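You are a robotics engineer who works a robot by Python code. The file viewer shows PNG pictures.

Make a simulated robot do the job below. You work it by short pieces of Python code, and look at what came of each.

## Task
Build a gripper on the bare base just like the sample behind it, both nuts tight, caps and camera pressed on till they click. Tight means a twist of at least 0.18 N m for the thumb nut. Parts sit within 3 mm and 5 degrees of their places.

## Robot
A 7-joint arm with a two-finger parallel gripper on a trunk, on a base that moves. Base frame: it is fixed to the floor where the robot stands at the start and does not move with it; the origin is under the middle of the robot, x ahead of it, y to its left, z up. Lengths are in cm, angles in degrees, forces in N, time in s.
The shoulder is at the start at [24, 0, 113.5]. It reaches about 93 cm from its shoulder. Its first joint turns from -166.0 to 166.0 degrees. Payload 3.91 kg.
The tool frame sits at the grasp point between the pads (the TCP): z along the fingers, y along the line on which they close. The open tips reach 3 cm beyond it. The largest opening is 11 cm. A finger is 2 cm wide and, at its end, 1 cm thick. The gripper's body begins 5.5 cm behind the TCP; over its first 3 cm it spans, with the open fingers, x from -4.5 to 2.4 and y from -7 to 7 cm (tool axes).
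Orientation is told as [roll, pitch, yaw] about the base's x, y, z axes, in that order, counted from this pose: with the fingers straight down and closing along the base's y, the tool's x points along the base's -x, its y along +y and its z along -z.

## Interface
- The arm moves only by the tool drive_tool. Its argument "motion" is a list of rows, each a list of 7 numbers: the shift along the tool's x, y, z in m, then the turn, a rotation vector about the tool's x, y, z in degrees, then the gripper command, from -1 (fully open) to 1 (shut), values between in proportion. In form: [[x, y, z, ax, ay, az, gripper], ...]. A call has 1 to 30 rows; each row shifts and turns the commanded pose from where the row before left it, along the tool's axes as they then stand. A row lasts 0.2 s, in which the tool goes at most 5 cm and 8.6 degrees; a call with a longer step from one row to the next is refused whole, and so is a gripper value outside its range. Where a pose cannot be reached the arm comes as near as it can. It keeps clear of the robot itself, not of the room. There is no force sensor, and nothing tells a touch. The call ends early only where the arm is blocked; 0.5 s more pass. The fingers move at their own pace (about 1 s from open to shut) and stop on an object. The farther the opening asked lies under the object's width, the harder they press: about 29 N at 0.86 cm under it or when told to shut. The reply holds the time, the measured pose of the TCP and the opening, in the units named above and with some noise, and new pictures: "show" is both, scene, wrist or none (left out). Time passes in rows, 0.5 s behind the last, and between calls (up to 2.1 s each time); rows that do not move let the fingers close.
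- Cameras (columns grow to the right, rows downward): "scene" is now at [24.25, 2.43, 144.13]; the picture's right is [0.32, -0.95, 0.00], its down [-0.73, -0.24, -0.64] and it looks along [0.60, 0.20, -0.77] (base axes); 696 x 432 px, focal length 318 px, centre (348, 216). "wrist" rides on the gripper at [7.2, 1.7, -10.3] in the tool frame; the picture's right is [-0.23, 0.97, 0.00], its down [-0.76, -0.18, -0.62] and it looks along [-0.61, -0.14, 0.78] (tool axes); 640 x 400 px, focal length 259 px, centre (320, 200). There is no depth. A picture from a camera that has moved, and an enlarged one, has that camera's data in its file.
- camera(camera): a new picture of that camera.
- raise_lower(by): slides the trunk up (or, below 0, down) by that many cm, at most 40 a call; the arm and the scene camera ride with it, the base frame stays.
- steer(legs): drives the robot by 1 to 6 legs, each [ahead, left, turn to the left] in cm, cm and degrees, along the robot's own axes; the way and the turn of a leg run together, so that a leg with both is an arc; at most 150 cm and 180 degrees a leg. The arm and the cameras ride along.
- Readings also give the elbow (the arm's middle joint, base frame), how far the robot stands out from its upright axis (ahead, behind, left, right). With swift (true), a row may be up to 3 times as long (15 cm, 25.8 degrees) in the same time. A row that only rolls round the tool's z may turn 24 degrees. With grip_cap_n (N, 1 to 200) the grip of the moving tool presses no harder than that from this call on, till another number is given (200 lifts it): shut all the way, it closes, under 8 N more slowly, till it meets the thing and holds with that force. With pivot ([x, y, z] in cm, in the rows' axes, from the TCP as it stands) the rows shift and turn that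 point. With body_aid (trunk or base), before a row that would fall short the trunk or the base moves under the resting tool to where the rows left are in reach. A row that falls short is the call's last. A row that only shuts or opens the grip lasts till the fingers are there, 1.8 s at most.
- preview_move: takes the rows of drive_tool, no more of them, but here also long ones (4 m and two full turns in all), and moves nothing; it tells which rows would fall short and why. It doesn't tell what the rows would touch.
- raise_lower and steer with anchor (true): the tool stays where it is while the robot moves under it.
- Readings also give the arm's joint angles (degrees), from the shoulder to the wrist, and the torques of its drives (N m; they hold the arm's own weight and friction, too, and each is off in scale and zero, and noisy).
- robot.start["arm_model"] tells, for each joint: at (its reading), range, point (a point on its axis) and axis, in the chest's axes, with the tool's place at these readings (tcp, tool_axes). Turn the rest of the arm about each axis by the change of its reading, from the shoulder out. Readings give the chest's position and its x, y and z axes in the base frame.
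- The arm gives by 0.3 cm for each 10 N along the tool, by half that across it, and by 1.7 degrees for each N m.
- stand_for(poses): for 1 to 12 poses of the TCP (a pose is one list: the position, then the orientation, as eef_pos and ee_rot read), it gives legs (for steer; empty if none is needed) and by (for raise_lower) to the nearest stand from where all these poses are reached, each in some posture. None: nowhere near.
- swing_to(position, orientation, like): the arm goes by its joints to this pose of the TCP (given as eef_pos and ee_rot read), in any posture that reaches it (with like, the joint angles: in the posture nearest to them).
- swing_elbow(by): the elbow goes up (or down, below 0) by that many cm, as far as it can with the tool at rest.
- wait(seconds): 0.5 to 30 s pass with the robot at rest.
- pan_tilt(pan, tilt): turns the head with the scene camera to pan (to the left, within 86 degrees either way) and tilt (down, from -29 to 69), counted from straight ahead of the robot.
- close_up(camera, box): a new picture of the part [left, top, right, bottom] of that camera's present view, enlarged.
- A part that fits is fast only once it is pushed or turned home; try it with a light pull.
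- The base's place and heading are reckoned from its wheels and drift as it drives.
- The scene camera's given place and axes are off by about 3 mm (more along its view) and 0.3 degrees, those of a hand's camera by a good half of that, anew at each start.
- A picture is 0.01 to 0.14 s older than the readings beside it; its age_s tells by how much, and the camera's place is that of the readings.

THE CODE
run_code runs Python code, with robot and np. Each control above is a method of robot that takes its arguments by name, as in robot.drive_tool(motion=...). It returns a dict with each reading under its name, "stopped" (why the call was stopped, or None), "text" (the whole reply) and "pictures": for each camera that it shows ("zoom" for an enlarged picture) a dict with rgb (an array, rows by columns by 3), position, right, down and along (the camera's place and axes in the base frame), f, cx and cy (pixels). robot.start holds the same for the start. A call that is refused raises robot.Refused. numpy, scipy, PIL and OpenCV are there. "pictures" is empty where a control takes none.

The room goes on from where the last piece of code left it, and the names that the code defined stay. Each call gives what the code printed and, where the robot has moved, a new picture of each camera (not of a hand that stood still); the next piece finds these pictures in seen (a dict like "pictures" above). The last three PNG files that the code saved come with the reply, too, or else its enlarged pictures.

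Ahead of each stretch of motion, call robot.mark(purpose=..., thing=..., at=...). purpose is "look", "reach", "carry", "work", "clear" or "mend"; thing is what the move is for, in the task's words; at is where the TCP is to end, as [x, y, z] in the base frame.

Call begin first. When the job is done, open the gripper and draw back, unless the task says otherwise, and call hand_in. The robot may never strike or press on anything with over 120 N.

Request:
begin()

```text
The code runs in /workdir/runs/start0.
time: 0.0
eef_pos: [41.3, -37.9, 113.26]
ee_rot: [-0.1, -0.1, 0.1]
finger_gap: 11.03
joint angles: [11.0, 95.6, 62.3, 111.5, 73.5, 113.3, 52.7]
joint torques: [1.3, 15.65, -6.89, -2.01, 0.07, 0.03, -0.12]
elbow: [58.51, -9.93, 118.68]
trunk travel left (down, up): [-65.0, 3.2]
robot x, y, heading: [-0.22, 0.11, 0.0]
stands out: [65.0, 34.0, 34.0, 44.9]
chest position: [14.02, -0.03, 113.46]
chest axes: [[1.0, 0.0, 0.0], [0.0, 1.0, 0.0], [0.0, 0.0, 1.0]]
head pan, tilt: [18.5, 50.6]
at 0 s; pictures: scene, wrist
```

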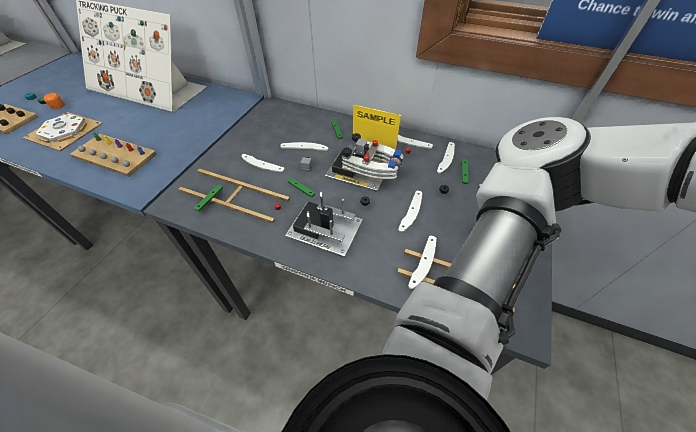

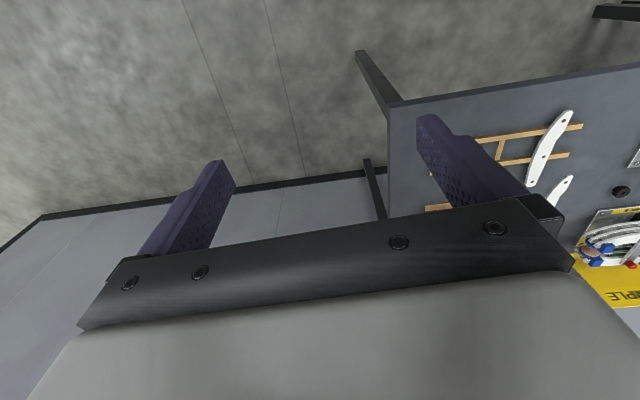

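```python
print(robot.start.keys())
for k,v in robot.start.items():
    if k not in('pictures',): print(k, v)
from PIL import Image
def zoom(cam,box,name=None):
    r=robot.close_up(camera=cam,box=box)
    p=r['pictures']['zoom']
    if name: Image.fromarray(p['rgb']).save(name)
    return p
p=zoom('scene',[310,100,430,200],'a.png');print(p['rgb'].shape,{k:v for k,v in p.items() if k!='rgb'})
p=zoom('scene',[270,175,390,265],'b.png')
p=zoom('scene',[170,90,490,310],'c.png')
```

```text
dict_keys(['stopped', 'text', 'time', 'eef_pos', 'ee_rot', 'finger_gap', 'joint angles', 'joint torques', 'elbow', 'trunk travel left (down, up)', 'robot x, y, heading', 'stands out', 'chest position', 'chest axes', 'head pan, tilt', 'pictures', 'arm_model'])
stopped None
text time: 0.0
eef_pos: [41.3, -37.9, 113.26]
ee_rot: [-0.1, -0.1, 0.1]
finger_gap: 11.03
joint angles: [11.0, 95.6, 62.3, 111.5, 73.5, 113.3, 52.7]
joint torques: [1.3, 15.65, -6.89, -2.01, 0.07, 0.03, -0.12]
elbow: [58.51, -9.93, 118.68]
trunk travel left (down, up): [-65.0, 3.2]
robot x, y, heading: [-0.22, 0.11, 0.0]
stands out: [65.0, 34.0, 34.0, 44.9]
chest position: [14.02, -0.03, 113.46]
chest axes: [[1.0, 0.0, 0.0], [0.0, 1.0, 0.0], [0.0, 0.0, 1.0]]
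head pan, tilt: [18.5, 50.6]
time 0.0
eef_pos [41.3, -37.9, 113.26]
ee_rot [-0.1, -0.1, 0.1]
finger_gap 11.03
joint angles [11.0, 95.6, 62.3, 111.5, 73.5, 113.3, 52.7]
joint torques [1.3, 15.65, -6.89, -2.01, 0.07, 0.03, -0.12]
elbow [58.51, -9.93, 118.68]
trunk travel left (down, up) [-65.0, 3.2]
robot x, y, heading [-0.22, 0.11, 0.0]
stands out [65.0, 34.0, 34.0, 44.9]
chest position [14.02, -0.03, 113.46]
chest axes [[1.0, 0.0, 0.0], [0.0, 1.0, 0.0], [0.0, 0.0, 1.0]]
head pan, tilt [18.5, 50.6]
arm_model {'at': [11.0, 95.62, 62.27, 111.51, 73.5, 113.25, 52.68], 'range': [[-164.0, 164.0], [-66.0, 124.0], [-147.0, 147.0], [2.0, 147.0], [-164.0, 164.0], [-115.0, 115.0], [-172.0, 172.0]], 'point': [[10.0, 0.0, 10.0], [10.0, 0.0, 0.0], [20.55, -2.05, 1.06], [44.41, -9.87, 5.16], [40.93, -20.03, 10.63], [27.29, -37.91, 20.3], [27.29, -37.91, 13.3]], 'axis': [[0.0, 0.0, -1.0], [-0.1909, -0.9816, 0.0], [0.9769, -0.19, 0.098], [-0.0037, -0.4732, -0.8809], [-0.557, -0.7306, 0.3948], [0.7952, -0.6063, 0.0], [0.0, -0.0001, -1.0]], 'slides': [False, False, False, False, False, False, False], 'tcp': [27.29, -37.91, -0.2], 'tool_axes': [[-1.0, 0.0001, 0.0], [0.0001, 1.0, -0.0001], [0.0, -0.0001, -1.0]]}
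(432, 696, 3) {'position': array([ 24.25,   2.43, 144.13]), 'right': array([ 0.3172, -0.9484,  0.    ]), 'down': array([-0.7325, -0.245 , -0.6351]), 'along': array([ 0.6023,  0.2015, -0.7724]), 'f': 1374.2, 'cx': 253.0, 'cy': 501.1, 'age_s': 0.051}
at 0 s; pictures: a.png, b.png, c.png
```

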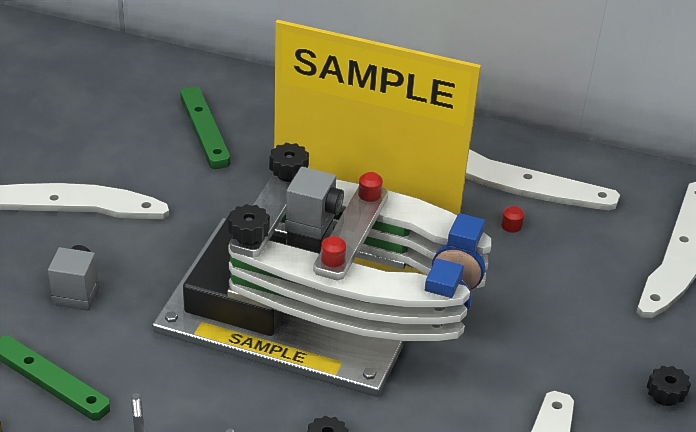

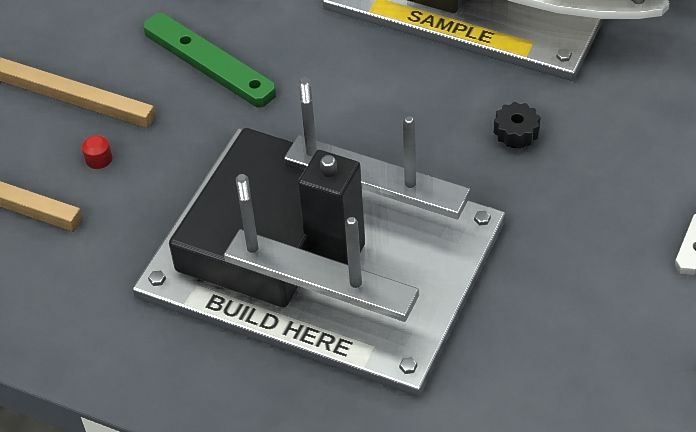

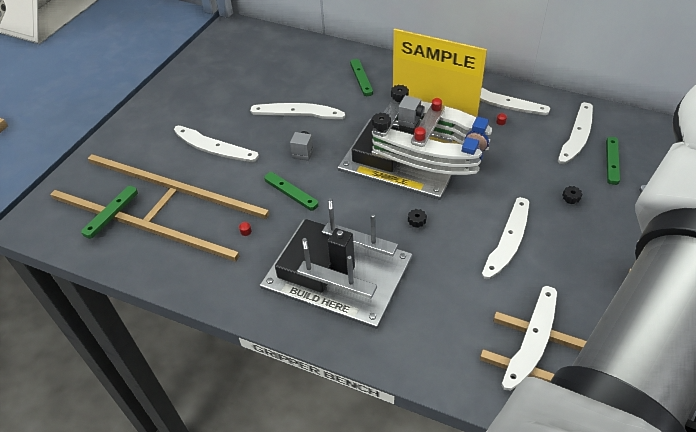

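```python
p=zoom('scene',[335,128,405,188],'a.png');print(p['f'])
p=zoom('scene',[395,130,515,300],'b.png')
p=zoom('scene',[170,120,330,240],'c.png')
```

```text
2290.4
at 0 s; pictures: a.png, b.png, c.png
```

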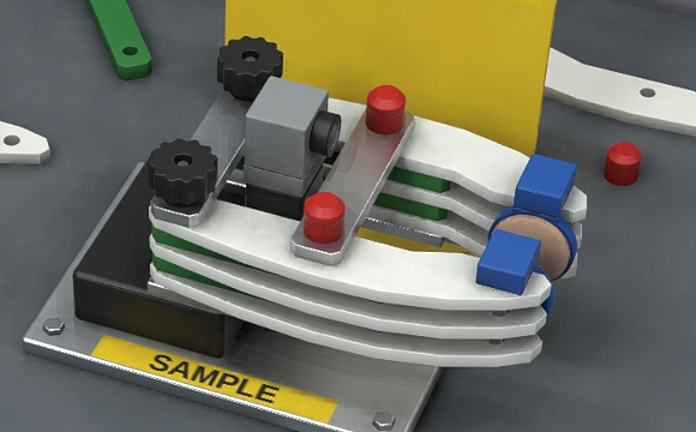

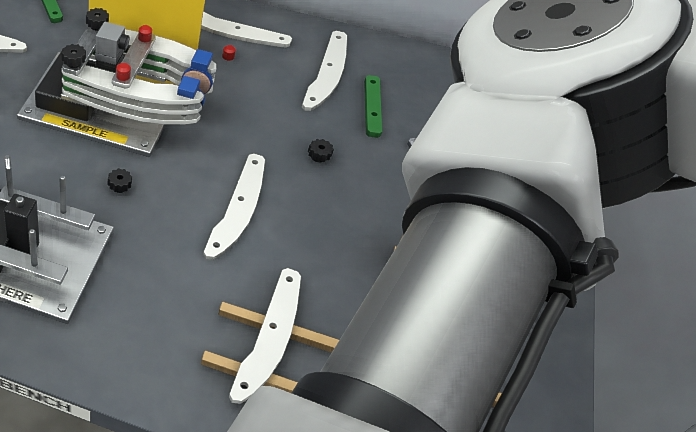

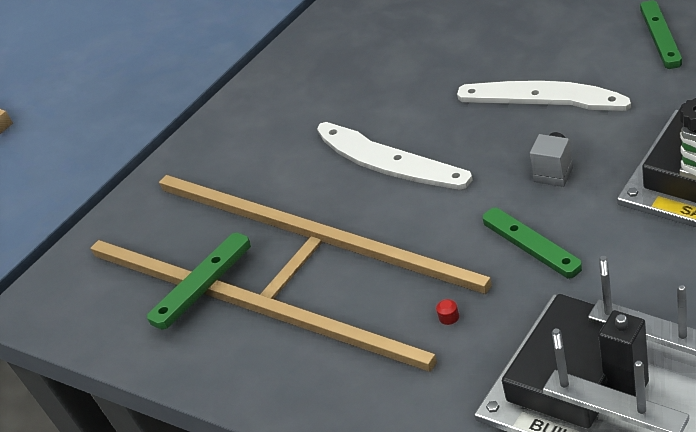

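```python
p=zoom('wrist',[400,60,640,300],'a.png');print(p['f'])
p=zoom('wrist',[540,170,640,300],'b.png')
p=zoom('scene',[380,220,560,380],'c.png')
print({k:v for k,v in robot.start['pictures']['wrist'].items() if k!='rgb'})
```

```text
432.3
{'position': array([ 34.2 , -36.27, 123.55]), 'right': array([2.281e-01, 9.736e-01, 3.000e-04]), 'down': array([ 0.7614, -0.1786,  0.6233]), 'along': array([ 0.6069, -0.1419, -0.7821]), 'f': 259.4, 'cx': 320.0, 'cy': 200.0, 'age_s': 0.05}
at 0 s; pictures: a.png, b.png, c.png
```

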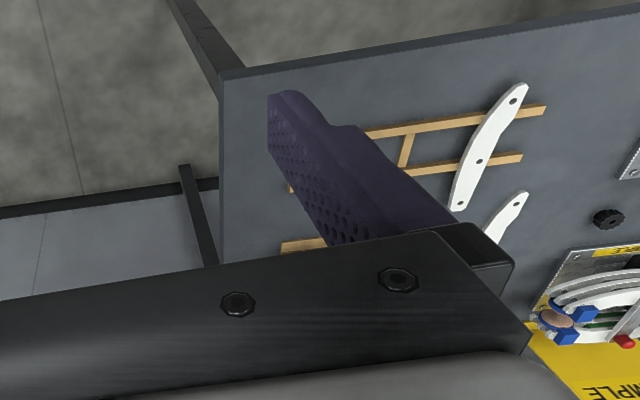

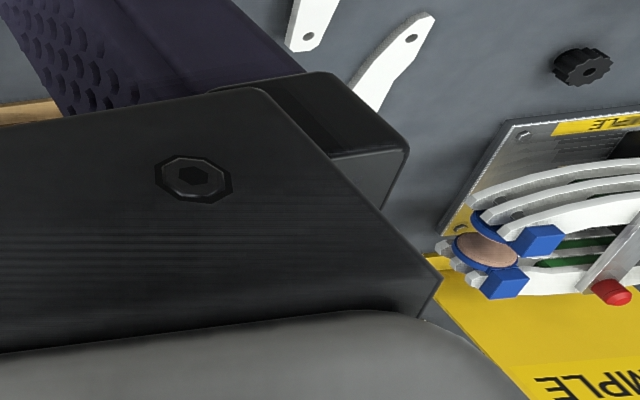

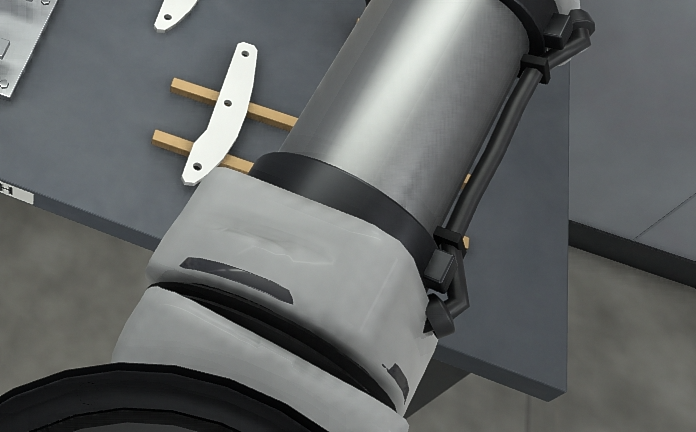

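```python
import cv2
from scipy.spatial.transform import Rotation as Rot
from scipy.optimize import least_squares
np.set_printoptions(precision=3,suppress=True,linewidth=150)
def ray(p,u,v):
    d=np.array(p['along'])+np.array(p['right'])*(u-p['cx'])/p['f']+np.array(p['down'])*(v-p['cy'])/p['f']
    return np.array(p['position'],float),d/np.linalg.norm(d)
def onz(p,u,v,z):
    o,d=ray(p,u,v); return o+d*(z-o[2])/d[2]
def proj(p,X):
    X=np.asarray(X,float)-np.array(p['position'])
    z=X@np.array(p['along'])
    return np.stack([p['cx']+p['f']*(X@np.array(p['right']))/z,p['cy']+p['f']*(X@np.array(p['down']))/z],-1)
def tri(obs):
    A=np.zeros((3,3));b=np.zeros(3);rs=[ray(*o) for o in obs]
    for o,d in rs:
        M=np.eye(3)-np.outer(d,d);A+=M;b+=M@o
    X=np.linalg.solve(A,b)
    return X,[round(float(np.linalg.norm(np.cross(X-o,d))),3) for o,d in rs]
w1=zoom('wrist',[400,60,640,300]); w2=zoom('wrist',[540,170,640,300]); s1=zoom('scene',[395,130,515,300]); s2=zoom('scene',[335,128,405,188])
for a,b in [((289,279),(513,101)),((273,325),(479,161)),((244,385),(460,205))]:
    print(tri([(s1,*a),(w1,*b)]), tri([(s1,*a),(w1,*{(513,101):(460,205),(479,161):(479,161),(460,205):(513,101)}[b])]))
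print(tri([(s1,216,245),(w2,411,38)]))
print(tri([(s1,120,176),(w2,590,71)]))
```

```text
(array([61.521, -2.599, 87.728]), [4.911, 4.911]) (array([71.929, -2.598, 81.981]), [0.121, 0.121])
(array([66.303, -2.029, 81.911]), [0.268, 0.268]) (array([66.303, -2.029, 81.911]), [0.268, 0.268])
(array([65.872, -2.516, 81.332]), [5.169, 5.169]) (array([59.652, -0.724, 81.887]), [0.215, 0.215])
(array([74.382,  4.789, 80.946]), [0.24, 0.24])
(array([79.075, 16.109, 82.047]), [0.343, 0.343])
at 0 s; pictures: 012_zoom.png, 013_zoom.png, 014_zoom.png
```

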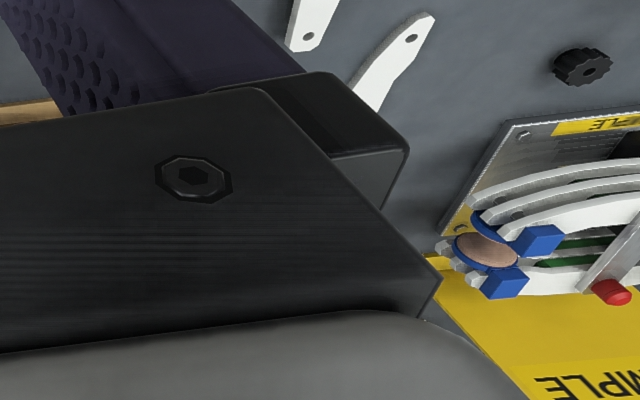

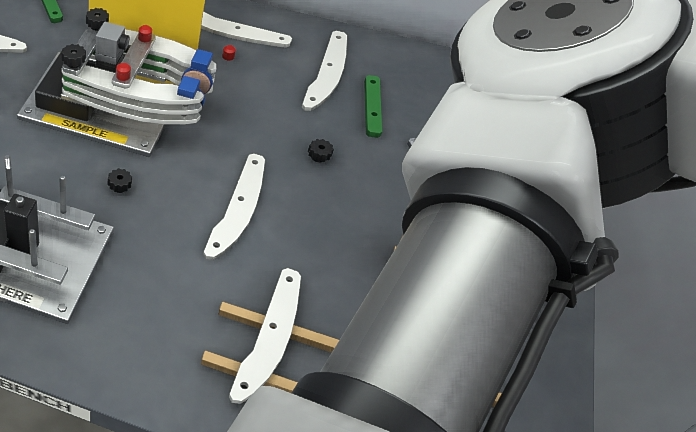

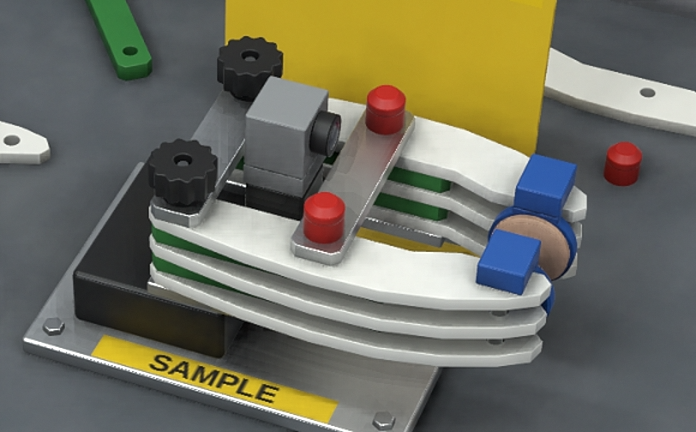

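```python
from PIL import ImageDraw
def ortho(ps,x0,x1,y0,y1,z,ppc=10,grid=5,name=None):
    # picture: up = +x, left=+y
    H=int((x1-x0)*ppc);W=int((y1-y0)*ppc)
    xs=x1-(np.arange(H)+.5)/ppc; ys=y1-(np.arange(W)+.5)/ppc
    X=np.stack([np.repeat(xs[:,None],W,1),np.repeat(ys[None],H,0),np.full((H,W),z)],-1)
    out=np.zeros((H,W,3),np.uint8)
    for p in (ps if isinstance(ps,list) else [ps]):
        uv=proj(p,X).astype(np.float32)
        h,w=p['rgb'].shape[:2]
        m=(uv[...,0]>1)&(uv[...,0]<w-1)&(uv[...,1]>1)&(uv[...,1]<h-1)&(((X-p['position'])@np.array(p['along']))>0)
        im=cv2.remap(np.ascontiguousarray(p['rgb']),uv[...,0]-.5,uv[...,1]-.5,cv2.INTER_CUBIC)
        out[m]=im[m]
    if name:
        I=Image.fromarray(out);d=ImageDraw.Draw(I,'RGBA')
        if grid:
            for x in np.arange(np.ceil(x0/grid)*grid,x1,grid):
                r=(x1-x)*ppc;d.line([(0,r),(W,r)],fill=(255,255,0,60));d.text((2,r),f'{x:g}',fill=(255,255,0,255))
            for y in np.arange(np.ceil(y0/grid)*grid,y1,grid):
                c=(y1-y)*ppc;d.line([(c,0),(c,H)],fill=(255,255,0,60));d.text((c+2,2),f'{y:g}',fill=(255,255,0,255))
        I.save(name)
    return out
def tiles(cam,l,t,r,b,w=116,h=72):
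    out=[]
    for y in np.arange(t,b,h-6):
        for x in np.arange(l,r,w-6):
            x=min(x,696-w);y2=min(y,432-h)
            out.append(zoom(cam,[float(x),float(y2),float(x+w),float(y2+h)]))
    return out
T0=tiles('scene',140,90,560,370)
ortho(T0,45,120,-35,70,80.8,ppc=11,name='a.png');
```

```text
at 0 s; pictures: a.png
```

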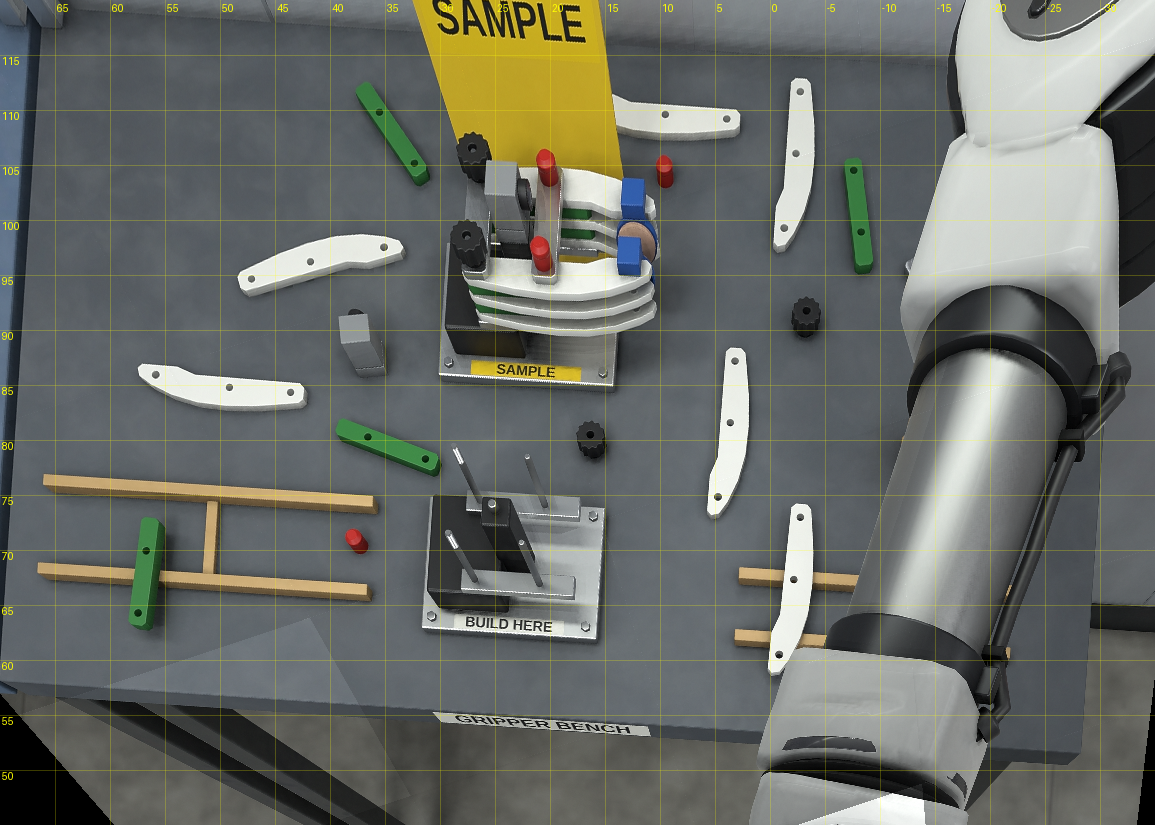

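```python
def zoomat(cam,X,size_cm,pic=None):
    p=pic or robot.camera(camera=cam)['pictures'][cam]
    u,v=proj(p,X); dist=(np.array(X)-p['position'])@p['along']
    h,w=p['rgb'].shape[:2]
    hw=min(max(size_cm*p['f']/dist/2,w/12),w/2); hh=hw*h/w
    l=np.clip(u-hw,0,w-2*hw); t=np.clip(v-hh,0,h-2*hh)
    return zoom(cam,[float(l),float(t),float(l+2*hw),float(t+2*hh)])
S0=robot.camera(camera='scene')['pictures']['scene']
cs=[(66,-2,81.9),(81,4,80.9),(105,-2,80.9),(109.5,10,80.9),(96.5,41.5,80.9),(85,50,80.9)]
ims=[]
for c in cs:
    p=zoomat('scene',c,25,S0)
    ims.append(ortho(p,c[0]-9,c[0]+9,c[1]-9,c[1]+9,c[2],ppc=20))
Image.fromarray(np.vstack([np.hstack(ims[:3]),np.hstack(ims[3:])])).save('a.png')
p=zoomat('scene',(92,20,86),20,S0)
ortho(p,82,102,6,32,86.5,ppc=35,name='b.png');
p=zoomat('scene',(68,57,82),20,S0);Image.fromarray(p['rgb']).save('c.png')
```

```text
at 0 s; pictures: a.png, b.png, c.png
```

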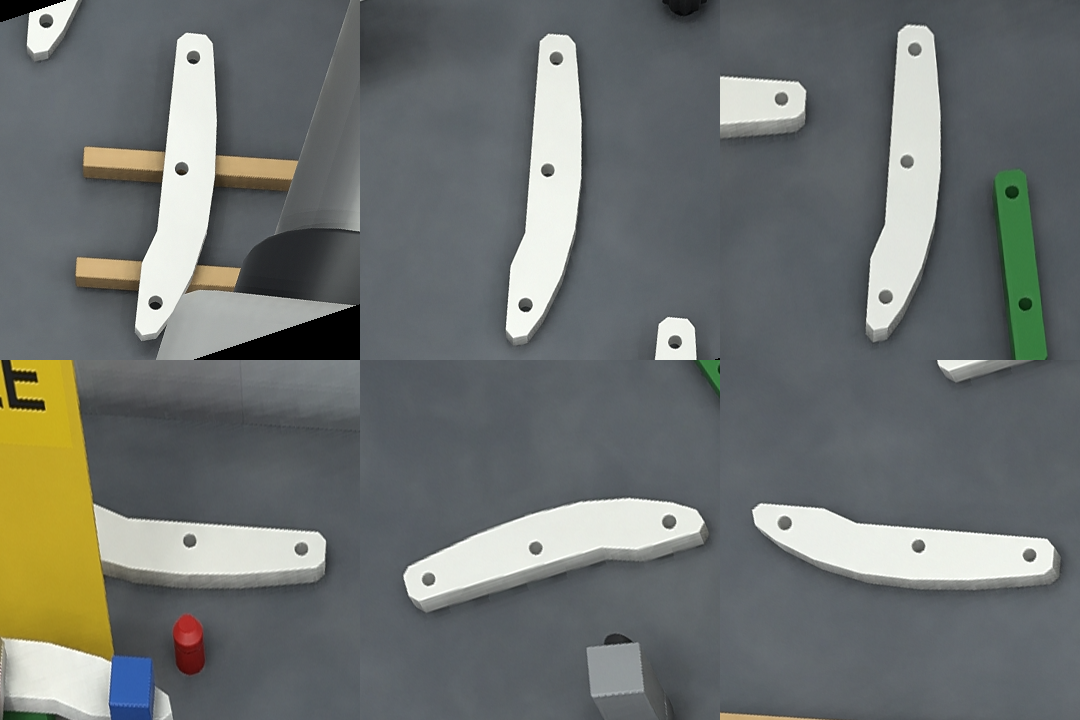

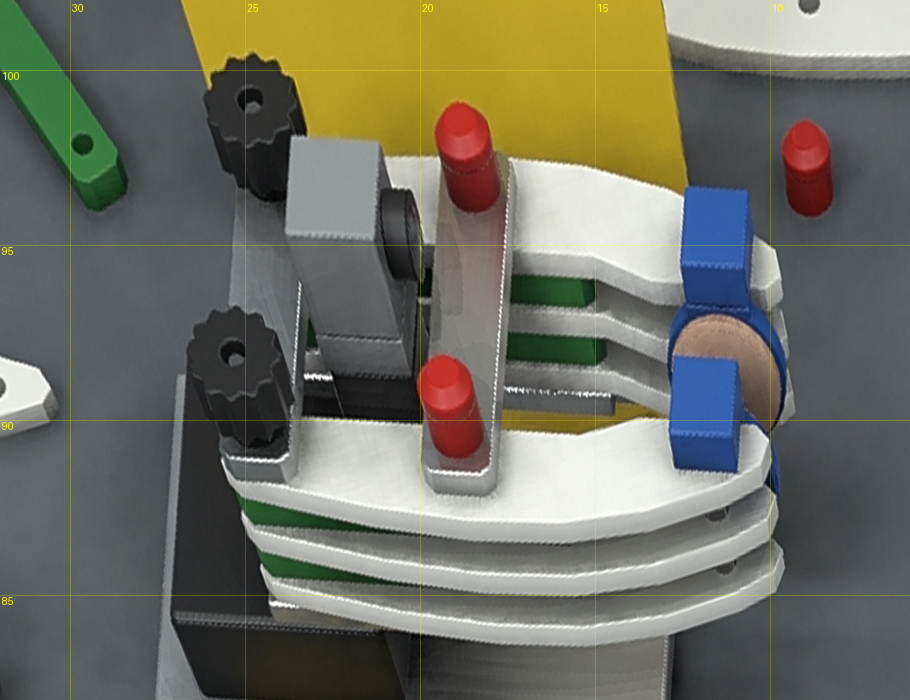

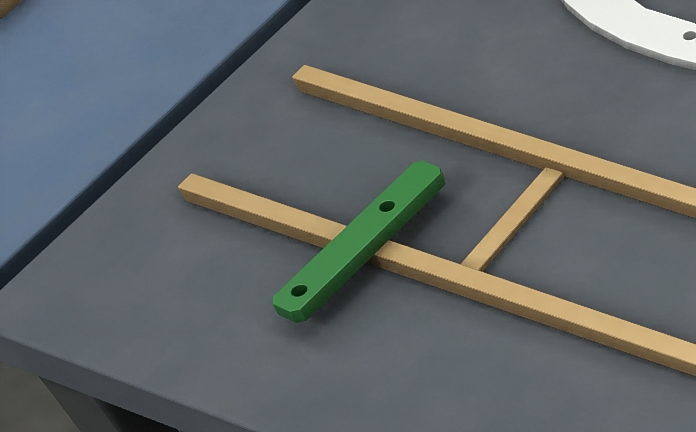

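```python
AM=robot.start['arm_model']
AT=np.array(AM['at']);PT=np.array(AM['point']);AX=np.array(AM['axis']);AX/=np.linalg.norm(AX,axis=1)[:,None];RG=np.array(AM['range'])
R0=np.diag([-1.,1,-1])
def rpy2R(r): return Rot.from_euler('xyz',r,degrees=True).as_matrix()@R0
def R2rpy(R): return Rot.from_matrix(R@R0.T).as_euler('xyz',degrees=True)
def fk(q,chest=np.zeros(3)):
    R=np.eye(3);t=np.zeros(3);pts=[]
    for i in range(7):
        pts.append(R@PT[i]+t+chest)
        Ri=Rot.from_rotvec(AX[i]*np.radians(q[i]-AT[i])).as_matrix()
        t=R@(PT[i]-Ri@PT[i])+t;R=R@Ri
    return R@np.array(AM['tcp'])+t+chest,R@R0,np.array(pts)
def ik(p,R,q0,chest,w=0.002,elbow=None):
    def f(q):
        a,b,pts=fk(q,chest)
        r=[a-p,Rot.from_matrix(b@R.T).as_rotvec()*30,(q-q0)*w]
        if elbow is not None: r.append([(pts[3][2]-elbow)*0.05])
        return np.concatenate(r)
    s=least_squares(f,np.clip(q0,RG[:,0]+.1,RG[:,1]-.1),bounds=(RG[:,0],RG[:,1]))
    return s.x,np.linalg.norm(s.fun[:6])
print(fk(np.zeros(7)))
chest=np.array([34,12,113.5])
for nm,p,yaw in [('W5',(96.5,42,84),-77),('W6',(85,50,84),85),('W6b',(85,50,84),-95),('W4',(109.5,9,84),87),('W3',(106,-2,84),175),('W2',(81,4,84),175),('W1',(66,-2,85),175),('G',(108,35,84),-150),('far',(71.5,20,87),-93.5),('near',(64.5,20,87),-93.5)]:
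    for ez in (110,120,130):
        q,e=ik(np.array(p,float),rpy2R([0,0,yaw]),np.array([0,90,60,90,70,90,0.]),chest,elbow=ez)
        print(nm,ez,q.round(0),round(e,2),fk(q,chest)[2][3].round(0))
```

```text
(array([  9.99 ,   0.003, -92.496]), array([[-1.,  0.,  0.],
       [ 0.,  1.,  0.],
       [-0.,  0., -1.]]), array([[ 10.   ,   0.   ,  10.   ],
       [ 10.   ,   0.   ,  -0.   ],
       [ 10.002,   0.002, -10.799],
       [ 13.529,  -0.001, -35.995],
       [  9.992,  -0.003, -47.517],
       [  9.988,   0.003, -71.996],
       [  9.989,   0.003, -78.996]]))
W5 110 [-58. 121. 147. 111. 126.  19. 172.] 16.53 [ 63.  38. 130.]
W5 120 [-58. 122. 147. 111. 126.  19. 172.] 16.53 [ 63.  38. 130.]
W5 130 [-58. 122. 147. 111. 126.  19. 172.] 16.53 [ 63.  38. 130.]
W6 110 [-87.  85.  98.  88.  95.  82.  93.] 0.0 [ 49.  48. 110.]
W6 120 [-81. 103. 118.  88.  75.  64.  95.] 0.0 [ 52.  47. 120.]
W6 130 [-66. 119. 147.  88.  44.  44. 109.] 0.0 [ 59.  41. 128.]
W6b 110 [-80. 124. 147. 111. 164.  -5. 172.] 16.75 [ 52.  43. 131.]
W6b 120 [-80. 124. 147. 111. 164.  -5. 172.] 16.75 [ 52.  43. 131.]
W6b 130 [-80. 124. 147. 111. 164.  -5. 172.] 16.75 [ 52.  43. 131.]
W4 110 [-27.  85.  97.  59.  91.  81.  61.] 0.0 [ 78.  25. 110.]
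W4 120 [-19. 103. 133.  59.  54.  63.  67.] 0.0 [ 79.  21. 119.]
W4 130 [-13. 107. 147.  59.  38.  58.  73.] 0.03 [ 79.  18. 121.]
W3 110 [-20.  85.  97.  66.  92.  82. -41.] 0.0 [ 79.  21. 110.]
W3 120 [-13. 103. 128.  66.  60.  63. -36.] 0.0 [ 79.  17. 119.]
W3 130 [ -5. 110. 147.  66.  39.  54. -28.] 0.02 [ 79.  13. 123.]
W2 110 [-51.  86. 103. 126. 101.  82. -71.] 0.0 [ 69.  38. 110.]
W2 120 [-46. 102. 112. 126.  93.  65. -73.] 0.0 [ 71.  35. 120.]
W2 130 [-35. 120. 126. 126.  82.  45. -72.] 0.0 [ 72.  28. 130.]
W1 110 [ -41.   86.  107.  147.  106.   84. -102.] 0.0 [ 73.  33. 110.]
W1 120 [ -36.  102.  112.  147.  102.   68. -106.] 0.0 [ 75.  30. 120.]
W1 130 [ -26.  120.  121.  147.   98.   49. -110.] 0.0 [ 74.  24. 130.]
G 110 [-44.  85.  97.  48.  89.  81. -35.] 0.0 [ 72.  34. 110.]
G 120 [-33. 102. 145.  48.  38.  63. -25.] 0.01 [ 75.  30. 118.]
G 130 [-33. 103. 147.  48.  37.  62. -25.] 0.05 [ 75.  30. 119.]
far 110 [-55. 124. 138. 147. 123.  40. 172.] 7.97 [ 64.  36. 131.]
far 120 [-55. 124. 138. 147. 123.  40. 172.] 7.97 [ 64.  36. 131.]
far 130 [-55. 124. 138. 147. 123.  40. 172.] 7.97 [ 64.  36. 131.]
near 110 [-51. 124. 147. 147. 125.  34. 172.] 8.88 [ 65.  35. 131.]
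near 120 [-51. 124. 147. 147. 125.  34. 172.] 8.88 [ 65.  35. 131.]
near 130 [-51. 124. 147. 147. 125.  34. 172.] 8.88 [ 65.  35. 131.]
at 0 s; pictures: none, as the robot has not moved
```

```python
for i in range(4):
    r=robot.camera(camera='wrist'); p=r['pictures']['wrist']
    print([ (k,r[k]) for k in r if k not in('pictures','text')][:5], p['position'],p['along'],p['right'])
print(r['text'])
```

```text
[('stopped', None), ('taken', '')] [ 34.2  -36.27 123.55] [ 0.607 -0.142 -0.782] [0.228 0.974 0.   ]
[('stopped', None), ('taken', '')] [ 34.2  -36.27 123.55] [ 0.607 -0.142 -0.782] [0.228 0.974 0.   ]
[('stopped', None), ('taken', '')] [ 34.2  -36.27 123.55] [ 0.607 -0.142 -0.782] [0.228 0.974 0.   ]
[('stopped', None), ('taken', '')] [ 34.2  -36.27 123.55] [ 0.607 -0.142 -0.782] [0.228 0.974 0.   ]
taken
at 0 s; pictures: none, as the robot has not moved
```

```python
from scipy.spatial.transform import Slerp
from scipy.ndimage import gaussian_filter1d
ST={'r':robot.start,'g':-1.0}
LOG=[]
def upd(r):
    if 'eef_pos' in r: ST['r']=r; LOG.append({k:r[k] for k in r if k not in('pictures','text')})
    return r
def cur():
    r=ST['r']; return np.array(r['eef_pos'],float),rpy2R(r['ee_rot'])
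def gval(gap): return float(np.clip(1-2*gap/11.0,-1,1))
def rows_from(poses,p0,R0_):
    rows=[];p,R=p0,R0_
    for (pn,Rn,g) in poses:
        d=R.T@(pn-p)/100; w=Rot.from_matrix(R.T@Rn).as_rotvec(degrees=True)
        rows.append([*map(float,d),*map(float,w),float(g)]);p,R=pn,Rn
    return rows
def plan(wps,v=4.0,w=8.0,blend=0.0,start=None,g0=None,ease=2):
    """wps: list of (pos,R,grip or None[,v]); returns poses of the rows"""
    p0,Rs=start or cur(); g=ST['g'] if g0 is None else g0
    P=[p0];Q=[Rs];G=[g];T=[0.]
    for wp in wps:
        p=np.array(wp[0],float);R=wp[1] if wp[1] is not None else Q[-1];gg=wp[2] if len(wp)>2 and wp[2] is not None else G[-1]
        vv=wp[3] if len(wp)>3 else v
        t=max(np.linalg.norm(p-P[-1])/vv,np.degrees(Rot.from_matrix(Q[-1].T@R).magnitude())/w,1e-3)
        P.append(p);Q.append(R);G.append(gg);T.append(T[-1]+t)
    T=np.array(T);ts=np.linspace(0,T[-1],max(int(T[-1]*20),20)+1);dt=ts[1]
    Pd=np.stack([np.interp(ts,T,np.array(P)[:,i]) for i in range(3)],1)
    Qd=Slerp(T,Rot.from_matrix(np.array(Q)))(ts).as_quat()
    for i in range(1,len(Qd)):
        if Qd[i]@Qd[i-1]<0:Qd[i]*=-1
    Gd=np.interp(ts,T,G)
    if blend>0:
        s=blend/dt;n=min(int(4*s)+1,len(ts)-1)
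        def sm(A):
            E=np.vstack([2*A[0]-A[n:0:-1],A,2*A[-1]-A[-2:-n-2:-1]]);return gaussian_filter1d(E,s,axis=0,truncate=n/s)[n:-n]
        Pd=sm(Pd);Qd=sm(Qd)
    e=min(ease,T[-1]);N=max(int(np.ceil(T[-1]+e)),1)
    u=np.linspace(0,N,N*20+1);vel=np.minimum(1,np.minimum(u,N-u)/max(e,1e-3));s_=np.concatenate([[0],np.cumsum((vel[1:]+vel[:-1])/2)]);s_=s_/s_[-1]*T[-1]
    out=[]
    for k in range(1,N+1):
        t=s_[k*20]
        q=np.array([np.interp(t,ts,Qd[:,i]) for i in range(4)])
        out.append((np.array([np.interp(t,ts,Pd[:,i]) for i in range(3)]),Rot.from_quat(q).as_matrix(),np.interp(t,ts,Gd)))
    out[-1]=(P[-1],Q[-1],G[-1])
    return out
def brief(r):
    print('t',r['time'],'pos',r['eef_pos'],'rot',r['ee_rot'],'gap',r['finger_gap'],'q',r['joint angles'],'stopped',r['stopped'])
def run(poses,show=None,start=None,quiet=False,**kw):
    rows=rows_from(poses,*(start or cur()))
    n=int(np.ceil(len(rows)/30));k=int(np.ceil(len(rows)/n))
    for i in range(n):
        a=dict(kw)
        if show and i==n-1:a['show']=show
        r=upd(robot.drive_tool(motion=rows[i*k:(i+1)*k],**a))
        if r['stopped']: print('STOPPED',r['text']);break
    ST['g']=rows[-1][6];ST['cmd']=(poses[-1][0],poses[-1][1])
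    if not quiet:brief(r)
    return r
def prev(poses,start=None):
    rows=rows_from(poses,*(start or cur()))
    if len(rows)>30:
        idx=np.unique(np.round(np.linspace(0,len(poses)-1,30)).astype(int));rows=rows_from([poses[i] for i in idx],*(start or cur()))
    r=robot.preview_move(motion=rows);print(len(poses),r['text']);return r
def Y(yaw,pitch=0):
    # pitch>0: fingers lean toward tool +x (camera side goes up)
    return rpy2R([0,0,yaw])@Rot.from_euler('y',pitch,degrees=True).as_matrix()
ps=plan([((60,-15,108),Y(30)),((68,16,101),Y(70))],blend=2)
r=prev(ps);print(r.keys())
ps2=plan([((60,-15,108),Y(30)),((68,16,101),Y(70)),((66,42,101),Y(85))],blend=2)
r=prev(ps2)
```

```text
18 every row is in reach
dict_keys(['stopped', 'text', 'every row is in reach', 'pictures'])
25 every row is in reach
at 0 s; pictures: scene, wrist
```

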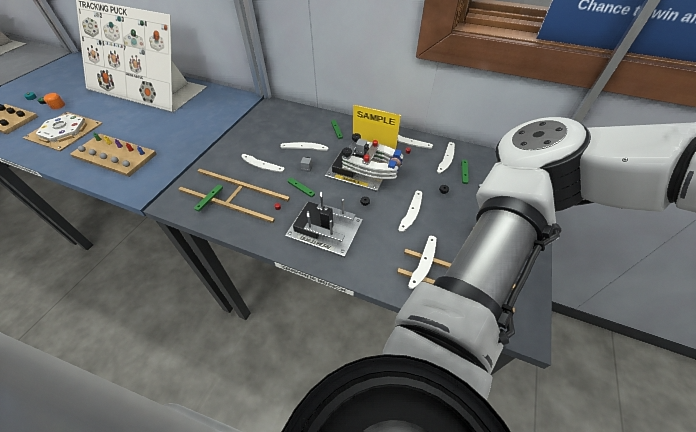

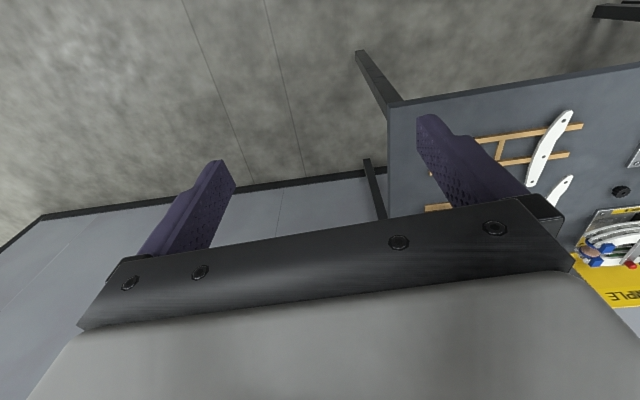

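```python
robot.mark(purpose='reach',thing='first white finger plate',at=[68,16,101])
r=run(ps,show='both')
WA=r['pictures']['wrist'];print({k:v for k,v in WA.items() if k!='rgb'})
def snap(cam,X,size):
    p=zoomat(cam,X,size);p['rd']=ST['r'];return p
A1=snap('wrist',(68,22,84),24);Image.fromarray(A1['rgb']).save('a.png')
```

```text
t 4.1 pos [67.94, 16.09, 101.12] rot [0.2, -0.2, 69.7] gap 11.03 q [-74.7, 94.4, 81.5, 109.1, 83.1, 96.8, 75.1] stopped None
{'position': array([ 63.92,   9.68, 111.18]), 'right': array([-0.835,  0.551,  0.005]), 'down': array([0.433, 0.651, 0.624]), 'along': array([ 0.34 ,  0.522, -0.782]), 'f': 259.4, 'cx': 320.0, 'cy': 200.0, 'age_s': 0.03}
at 4 s; pictures: scene, wrist, a.png
```

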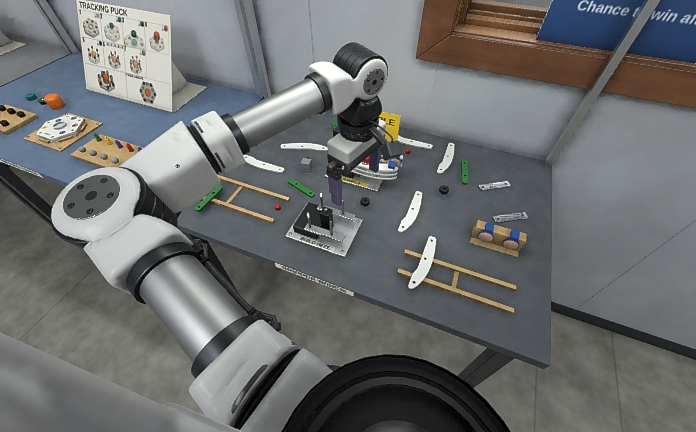

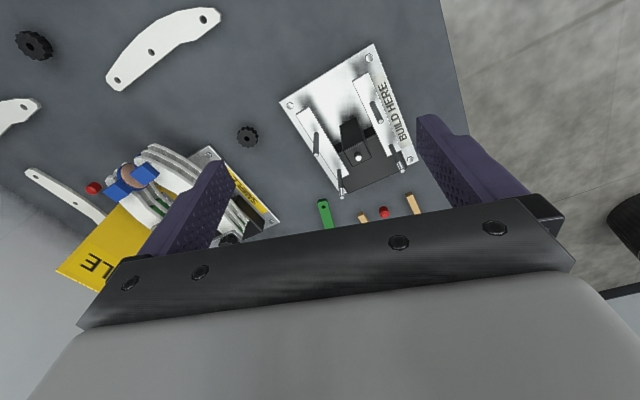

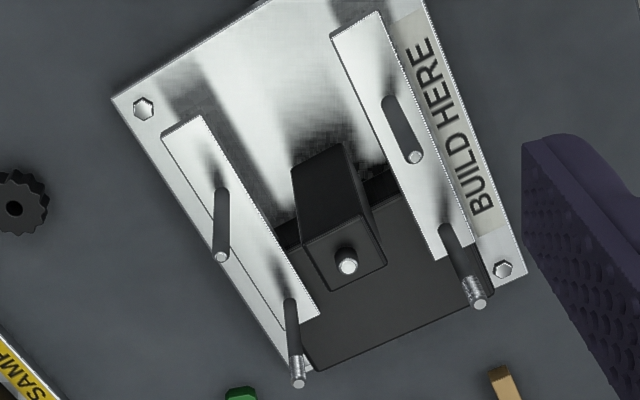

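```python
S1=robot.camera(camera='scene')['pictures']['scene']
T1=tiles('scene',380,130,560,330)
Sp=zoom('scene',[440,200,556,272],'a.png')
Sb=zoom('scene',[440,165,556,237],'b.png')
A2=zoom('wrist',[80,120,290,251],'c.png')
WT1=[zoom('wrist',[x,y,x+107,y+67]) for x in (270,340) for y in (35,90,145)]
```

```text
at 4 s; pictures: a.png, b.png, c.png
```

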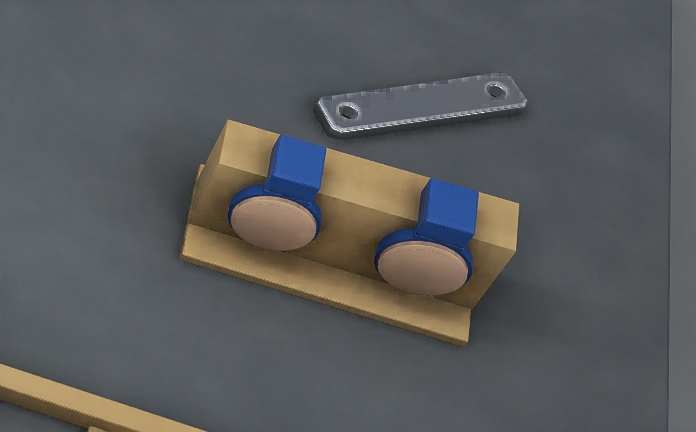

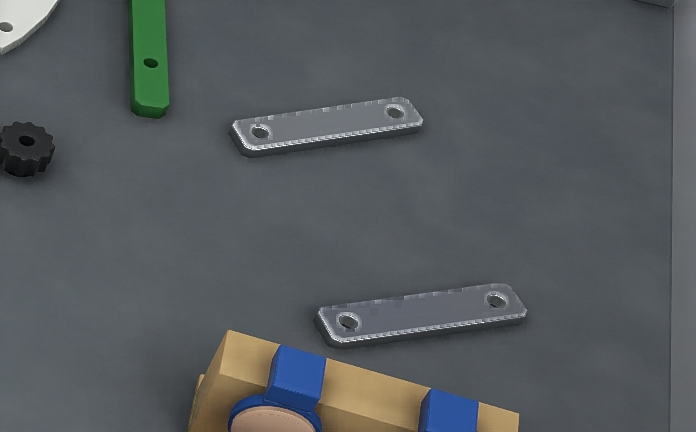

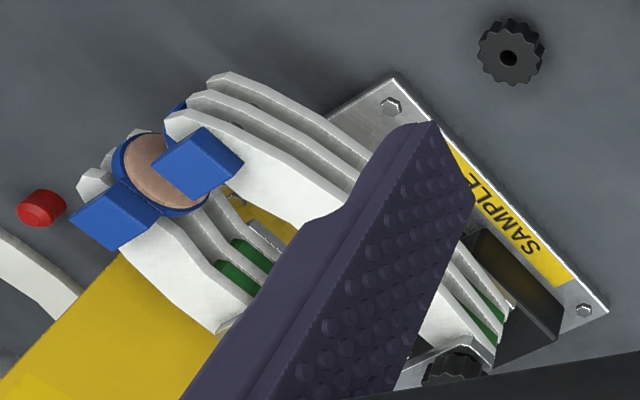

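```python
def virt(ps,X,size,W=900,H=700,up=None):
    """virtual picture aimed at X from the pictures ps (same camera place)"""
    ps=ps if isinstance(ps,list) else [ps]
    o=np.array(ps[0]['position'],float);a=np.array(X)-o;D=np.linalg.norm(a);a/=D
    dn=np.array(ps[0]['down']) if up is None else -np.array(up,float)
    rt=np.cross(dn,a);rt/=np.linalg.norm(rt);dn=np.cross(a,rt);f=W*D/size
    u,v=np.meshgrid(np.arange(W)+.5-W/2,np.arange(H)+.5-H/2)
    P=o+a+u[...,None]/f*rt+v[...,None]/f*dn
    out=np.zeros((H,W,3),np.uint8)
    for p in sorted(ps,key=lambda p:p['f']):
        uv=proj(p,P).astype(np.float32);h,w=p['rgb'].shape[:2]
        m=(uv[...,0]>2)&(uv[...,0]<w-2)&(uv[...,1]>2)&(uv[...,1]<h-2)
        if m.any(): out[m]=cv2.remap(np.ascontiguousarray(p['rgb']),uv[...,0]-.5,uv[...,1]-.5,cv2.INTER_CUBIC)[m]
    return dict(rgb=out,position=o,along=a,right=rt,down=dn,f=f,cx=W/2,cy=H/2)
def save(p,name,pts=None,grid=0,lines=None):
    I=Image.fromarray(p['rgb'] if isinstance(p,dict) else p).copy();d=ImageDraw.Draw(I,'RGBA')
    if grid:
        for x in range(0,I.width,grid): d.line([(x,0),(x,I.height)],fill=(0,255,255,50));d.text((x+2,2),str(x),fill=(0,255,255,255))
        for y in range(0,I.height,grid): d.line([(0,y),(I.width,y)],fill=(0,255,255,50));d.text((2,y+2),str(y),fill=(0,255,255,255))
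    if pts is not None:
        for X in pts:
            u,v=(proj(p,X) if len(X)==3 else np.array(X))-.5;d.line([(u-4,v),(u+4,v)],fill=(255,0,255,255));d.line([(u,v-4),(u,v+4)],fill=(255,0,255,255))
    for L in (lines or []):
        uv=proj(p,np.array(L))-.5;d.line([tuple(x) for x in uv],fill=(255,0,255,200))
    I.save(name)
Vs=virt(T0,(67.5,22,84),19,1100,900);save(Vs,'a.png',grid=100)
Vw=virt(WT1+[A1],(67.5,22,84),19,1100,900);save(Vw,'b.png',grid=100)
```

```text
at 4 s; pictures: a.png, b.png
```

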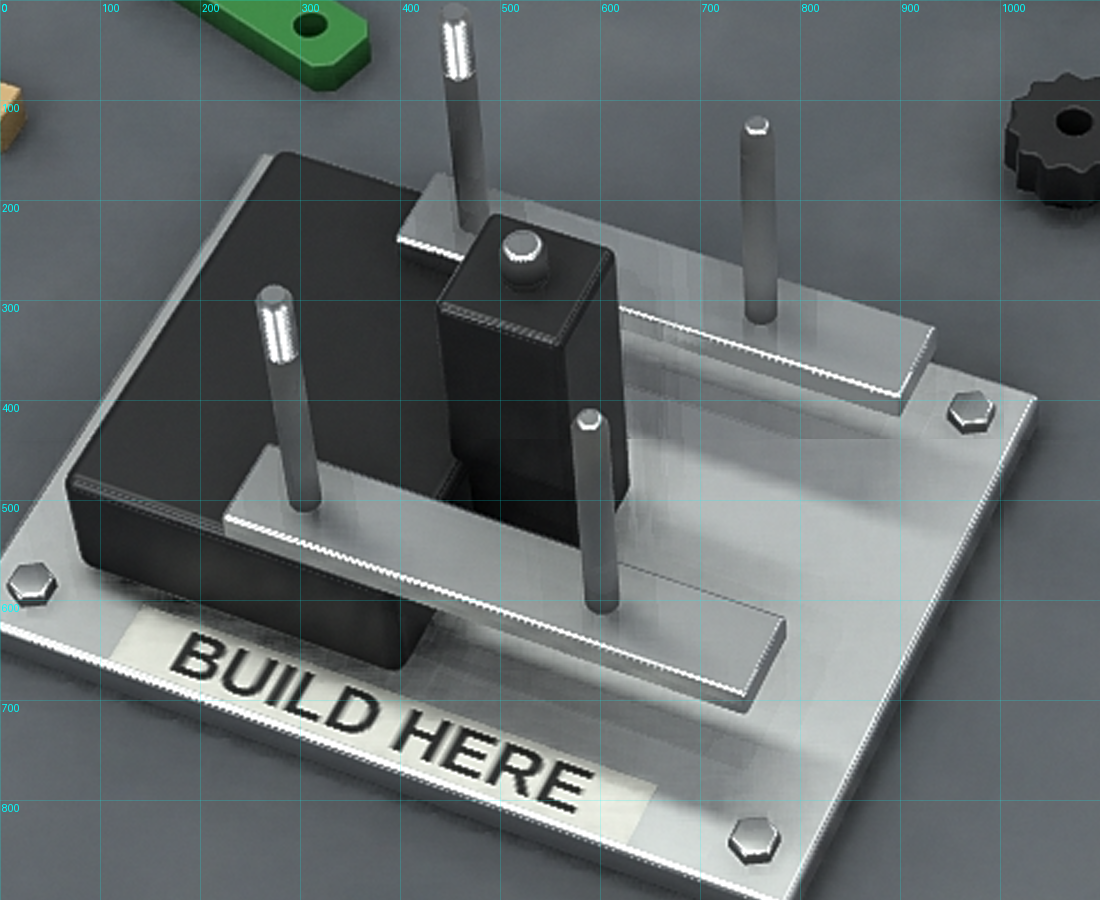

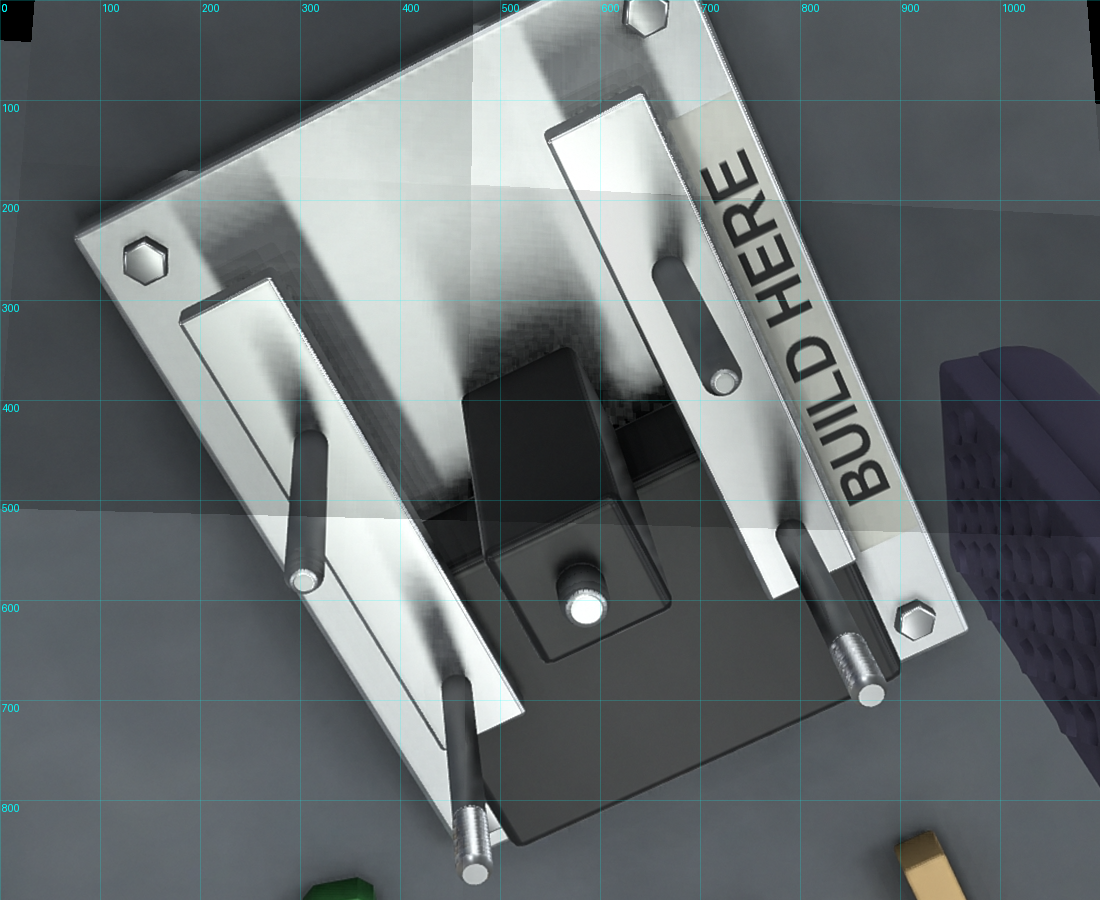

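```python
C={'nr_top':((274,295),(871,695)),'nf_top':((589,418),(723,382)),'fr_top':((454,12),(474,874)),'ff_top':((757,124),(304,580)),'stud':((522,244),(586,608)),
'nr_b':((305,500),(791,533)),'nf_b':((602,602),(668,272)),'fr_b':((472,222),(457,688)),'ff_b':((761,313),(312,444)),
's_nl':((31,580),(916,622)),'s_nr':((755,836),(647,17)),'s_fr':((971,408),(146,263)),
'nb_fo':((744,695),(643,96)),'nb_fi':((785,619),(549,141)),'nb_ro':((224,516),(856,558)),'nb_ri':((270,445),(774,599)),
'fb_fi':((899,396),(270,280)),'fb_fo':((935,327),(180,324)),'fb_ri':((398,237),(524,711)),
'post_nf':((560,341),(612,497)),'post_ff':((614,249),(484,560)),'post_nr':((437,300),(673,606)),'post_fr':((493,212),(548,664)),'pl_fr':((1037,398),(76,238))}
B0={}
for k,(a,b) in C.items():
    B0[k],e=tri([(Vs,*a),(Vw,*b)]);print(k,B0[k],e)
for a,b in [('nr_top','fr_top'),('nf_top','ff_top'),('nr_b','nf_b'),('fr_b','ff_b')]:
    d=B0[b]-B0[a];print(a,b,np.linalg.norm(d[:2]),np.degrees(np.arctan2(d[1],d[0])))
ortho(T0+T1,52,120,-35,35,80.8,ppc=14,name='a.png');
```

```text
nr_top [64.6   25.263 90.097] [0.076, 0.076]
nf_top [64.25 19.81 89.62] [0.006, 0.006]
fr_top [71.014 24.66  90.403] [0.107, 0.107]
ff_top [70.505 19.167 90.159] [0.02, 0.02]
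stud [67.617 22.224 89.167] [0.056, 0.056]
nr_b [64.572 25.272 84.803] [0.027, 0.027]
nf_b [64.23  19.834 84.783] [0.046, 0.046]
fr_b [70.991 24.702 85.144] [0.056, 0.056]
ff_b [70.563 19.235 85.303] [0.049, 0.049]
s_nl [63.356 30.264 81.838] [0.084, 0.084]
s_nr [62.508 16.682 81.83 ] [0.138, 0.138]
s_fr [71.869 15.876 82.507] [0.138, 0.138]
nb_fo [63.257 17.055 84.727] [0.099, 0.099]
nb_fi [64.854 16.901 84.826] [0.105, 0.105]
nb_ro [63.804 26.409 84.778] [0.072, 0.072]
nb_ri [65.402 26.254 84.898] [0.038, 0.038]
fb_fi [69.653 16.503 85.204] [0.113, 0.113]
fb_fo [71.195 16.36  85.335] [0.115, 0.115]
fb_ri [70.247 25.8   85.124] [0.083, 0.083]
post_nf [66.518 21.202 88.361] [0.027, 0.027]
post_ff [68.626 21.058 88.415] [0.004, 0.004]
post_nr [66.603 23.357 88.428] [0.084, 0.084]
post_fr [68.713 23.208 88.414] [0.06, 0.06]
pl_fr [72.716 14.945 82.171] [0.178, 0.178]
nr_top fr_top 6.442443865537264 -5.369169369548701
nf_top ff_top 6.287640914810421 -5.865719743570368
nr_b nf_b 5.448696143314765 -93.59149188342992
fr_b ff_b 5.484028050619322 -94.47512751153302
at 4 s; pictures: a.png
```

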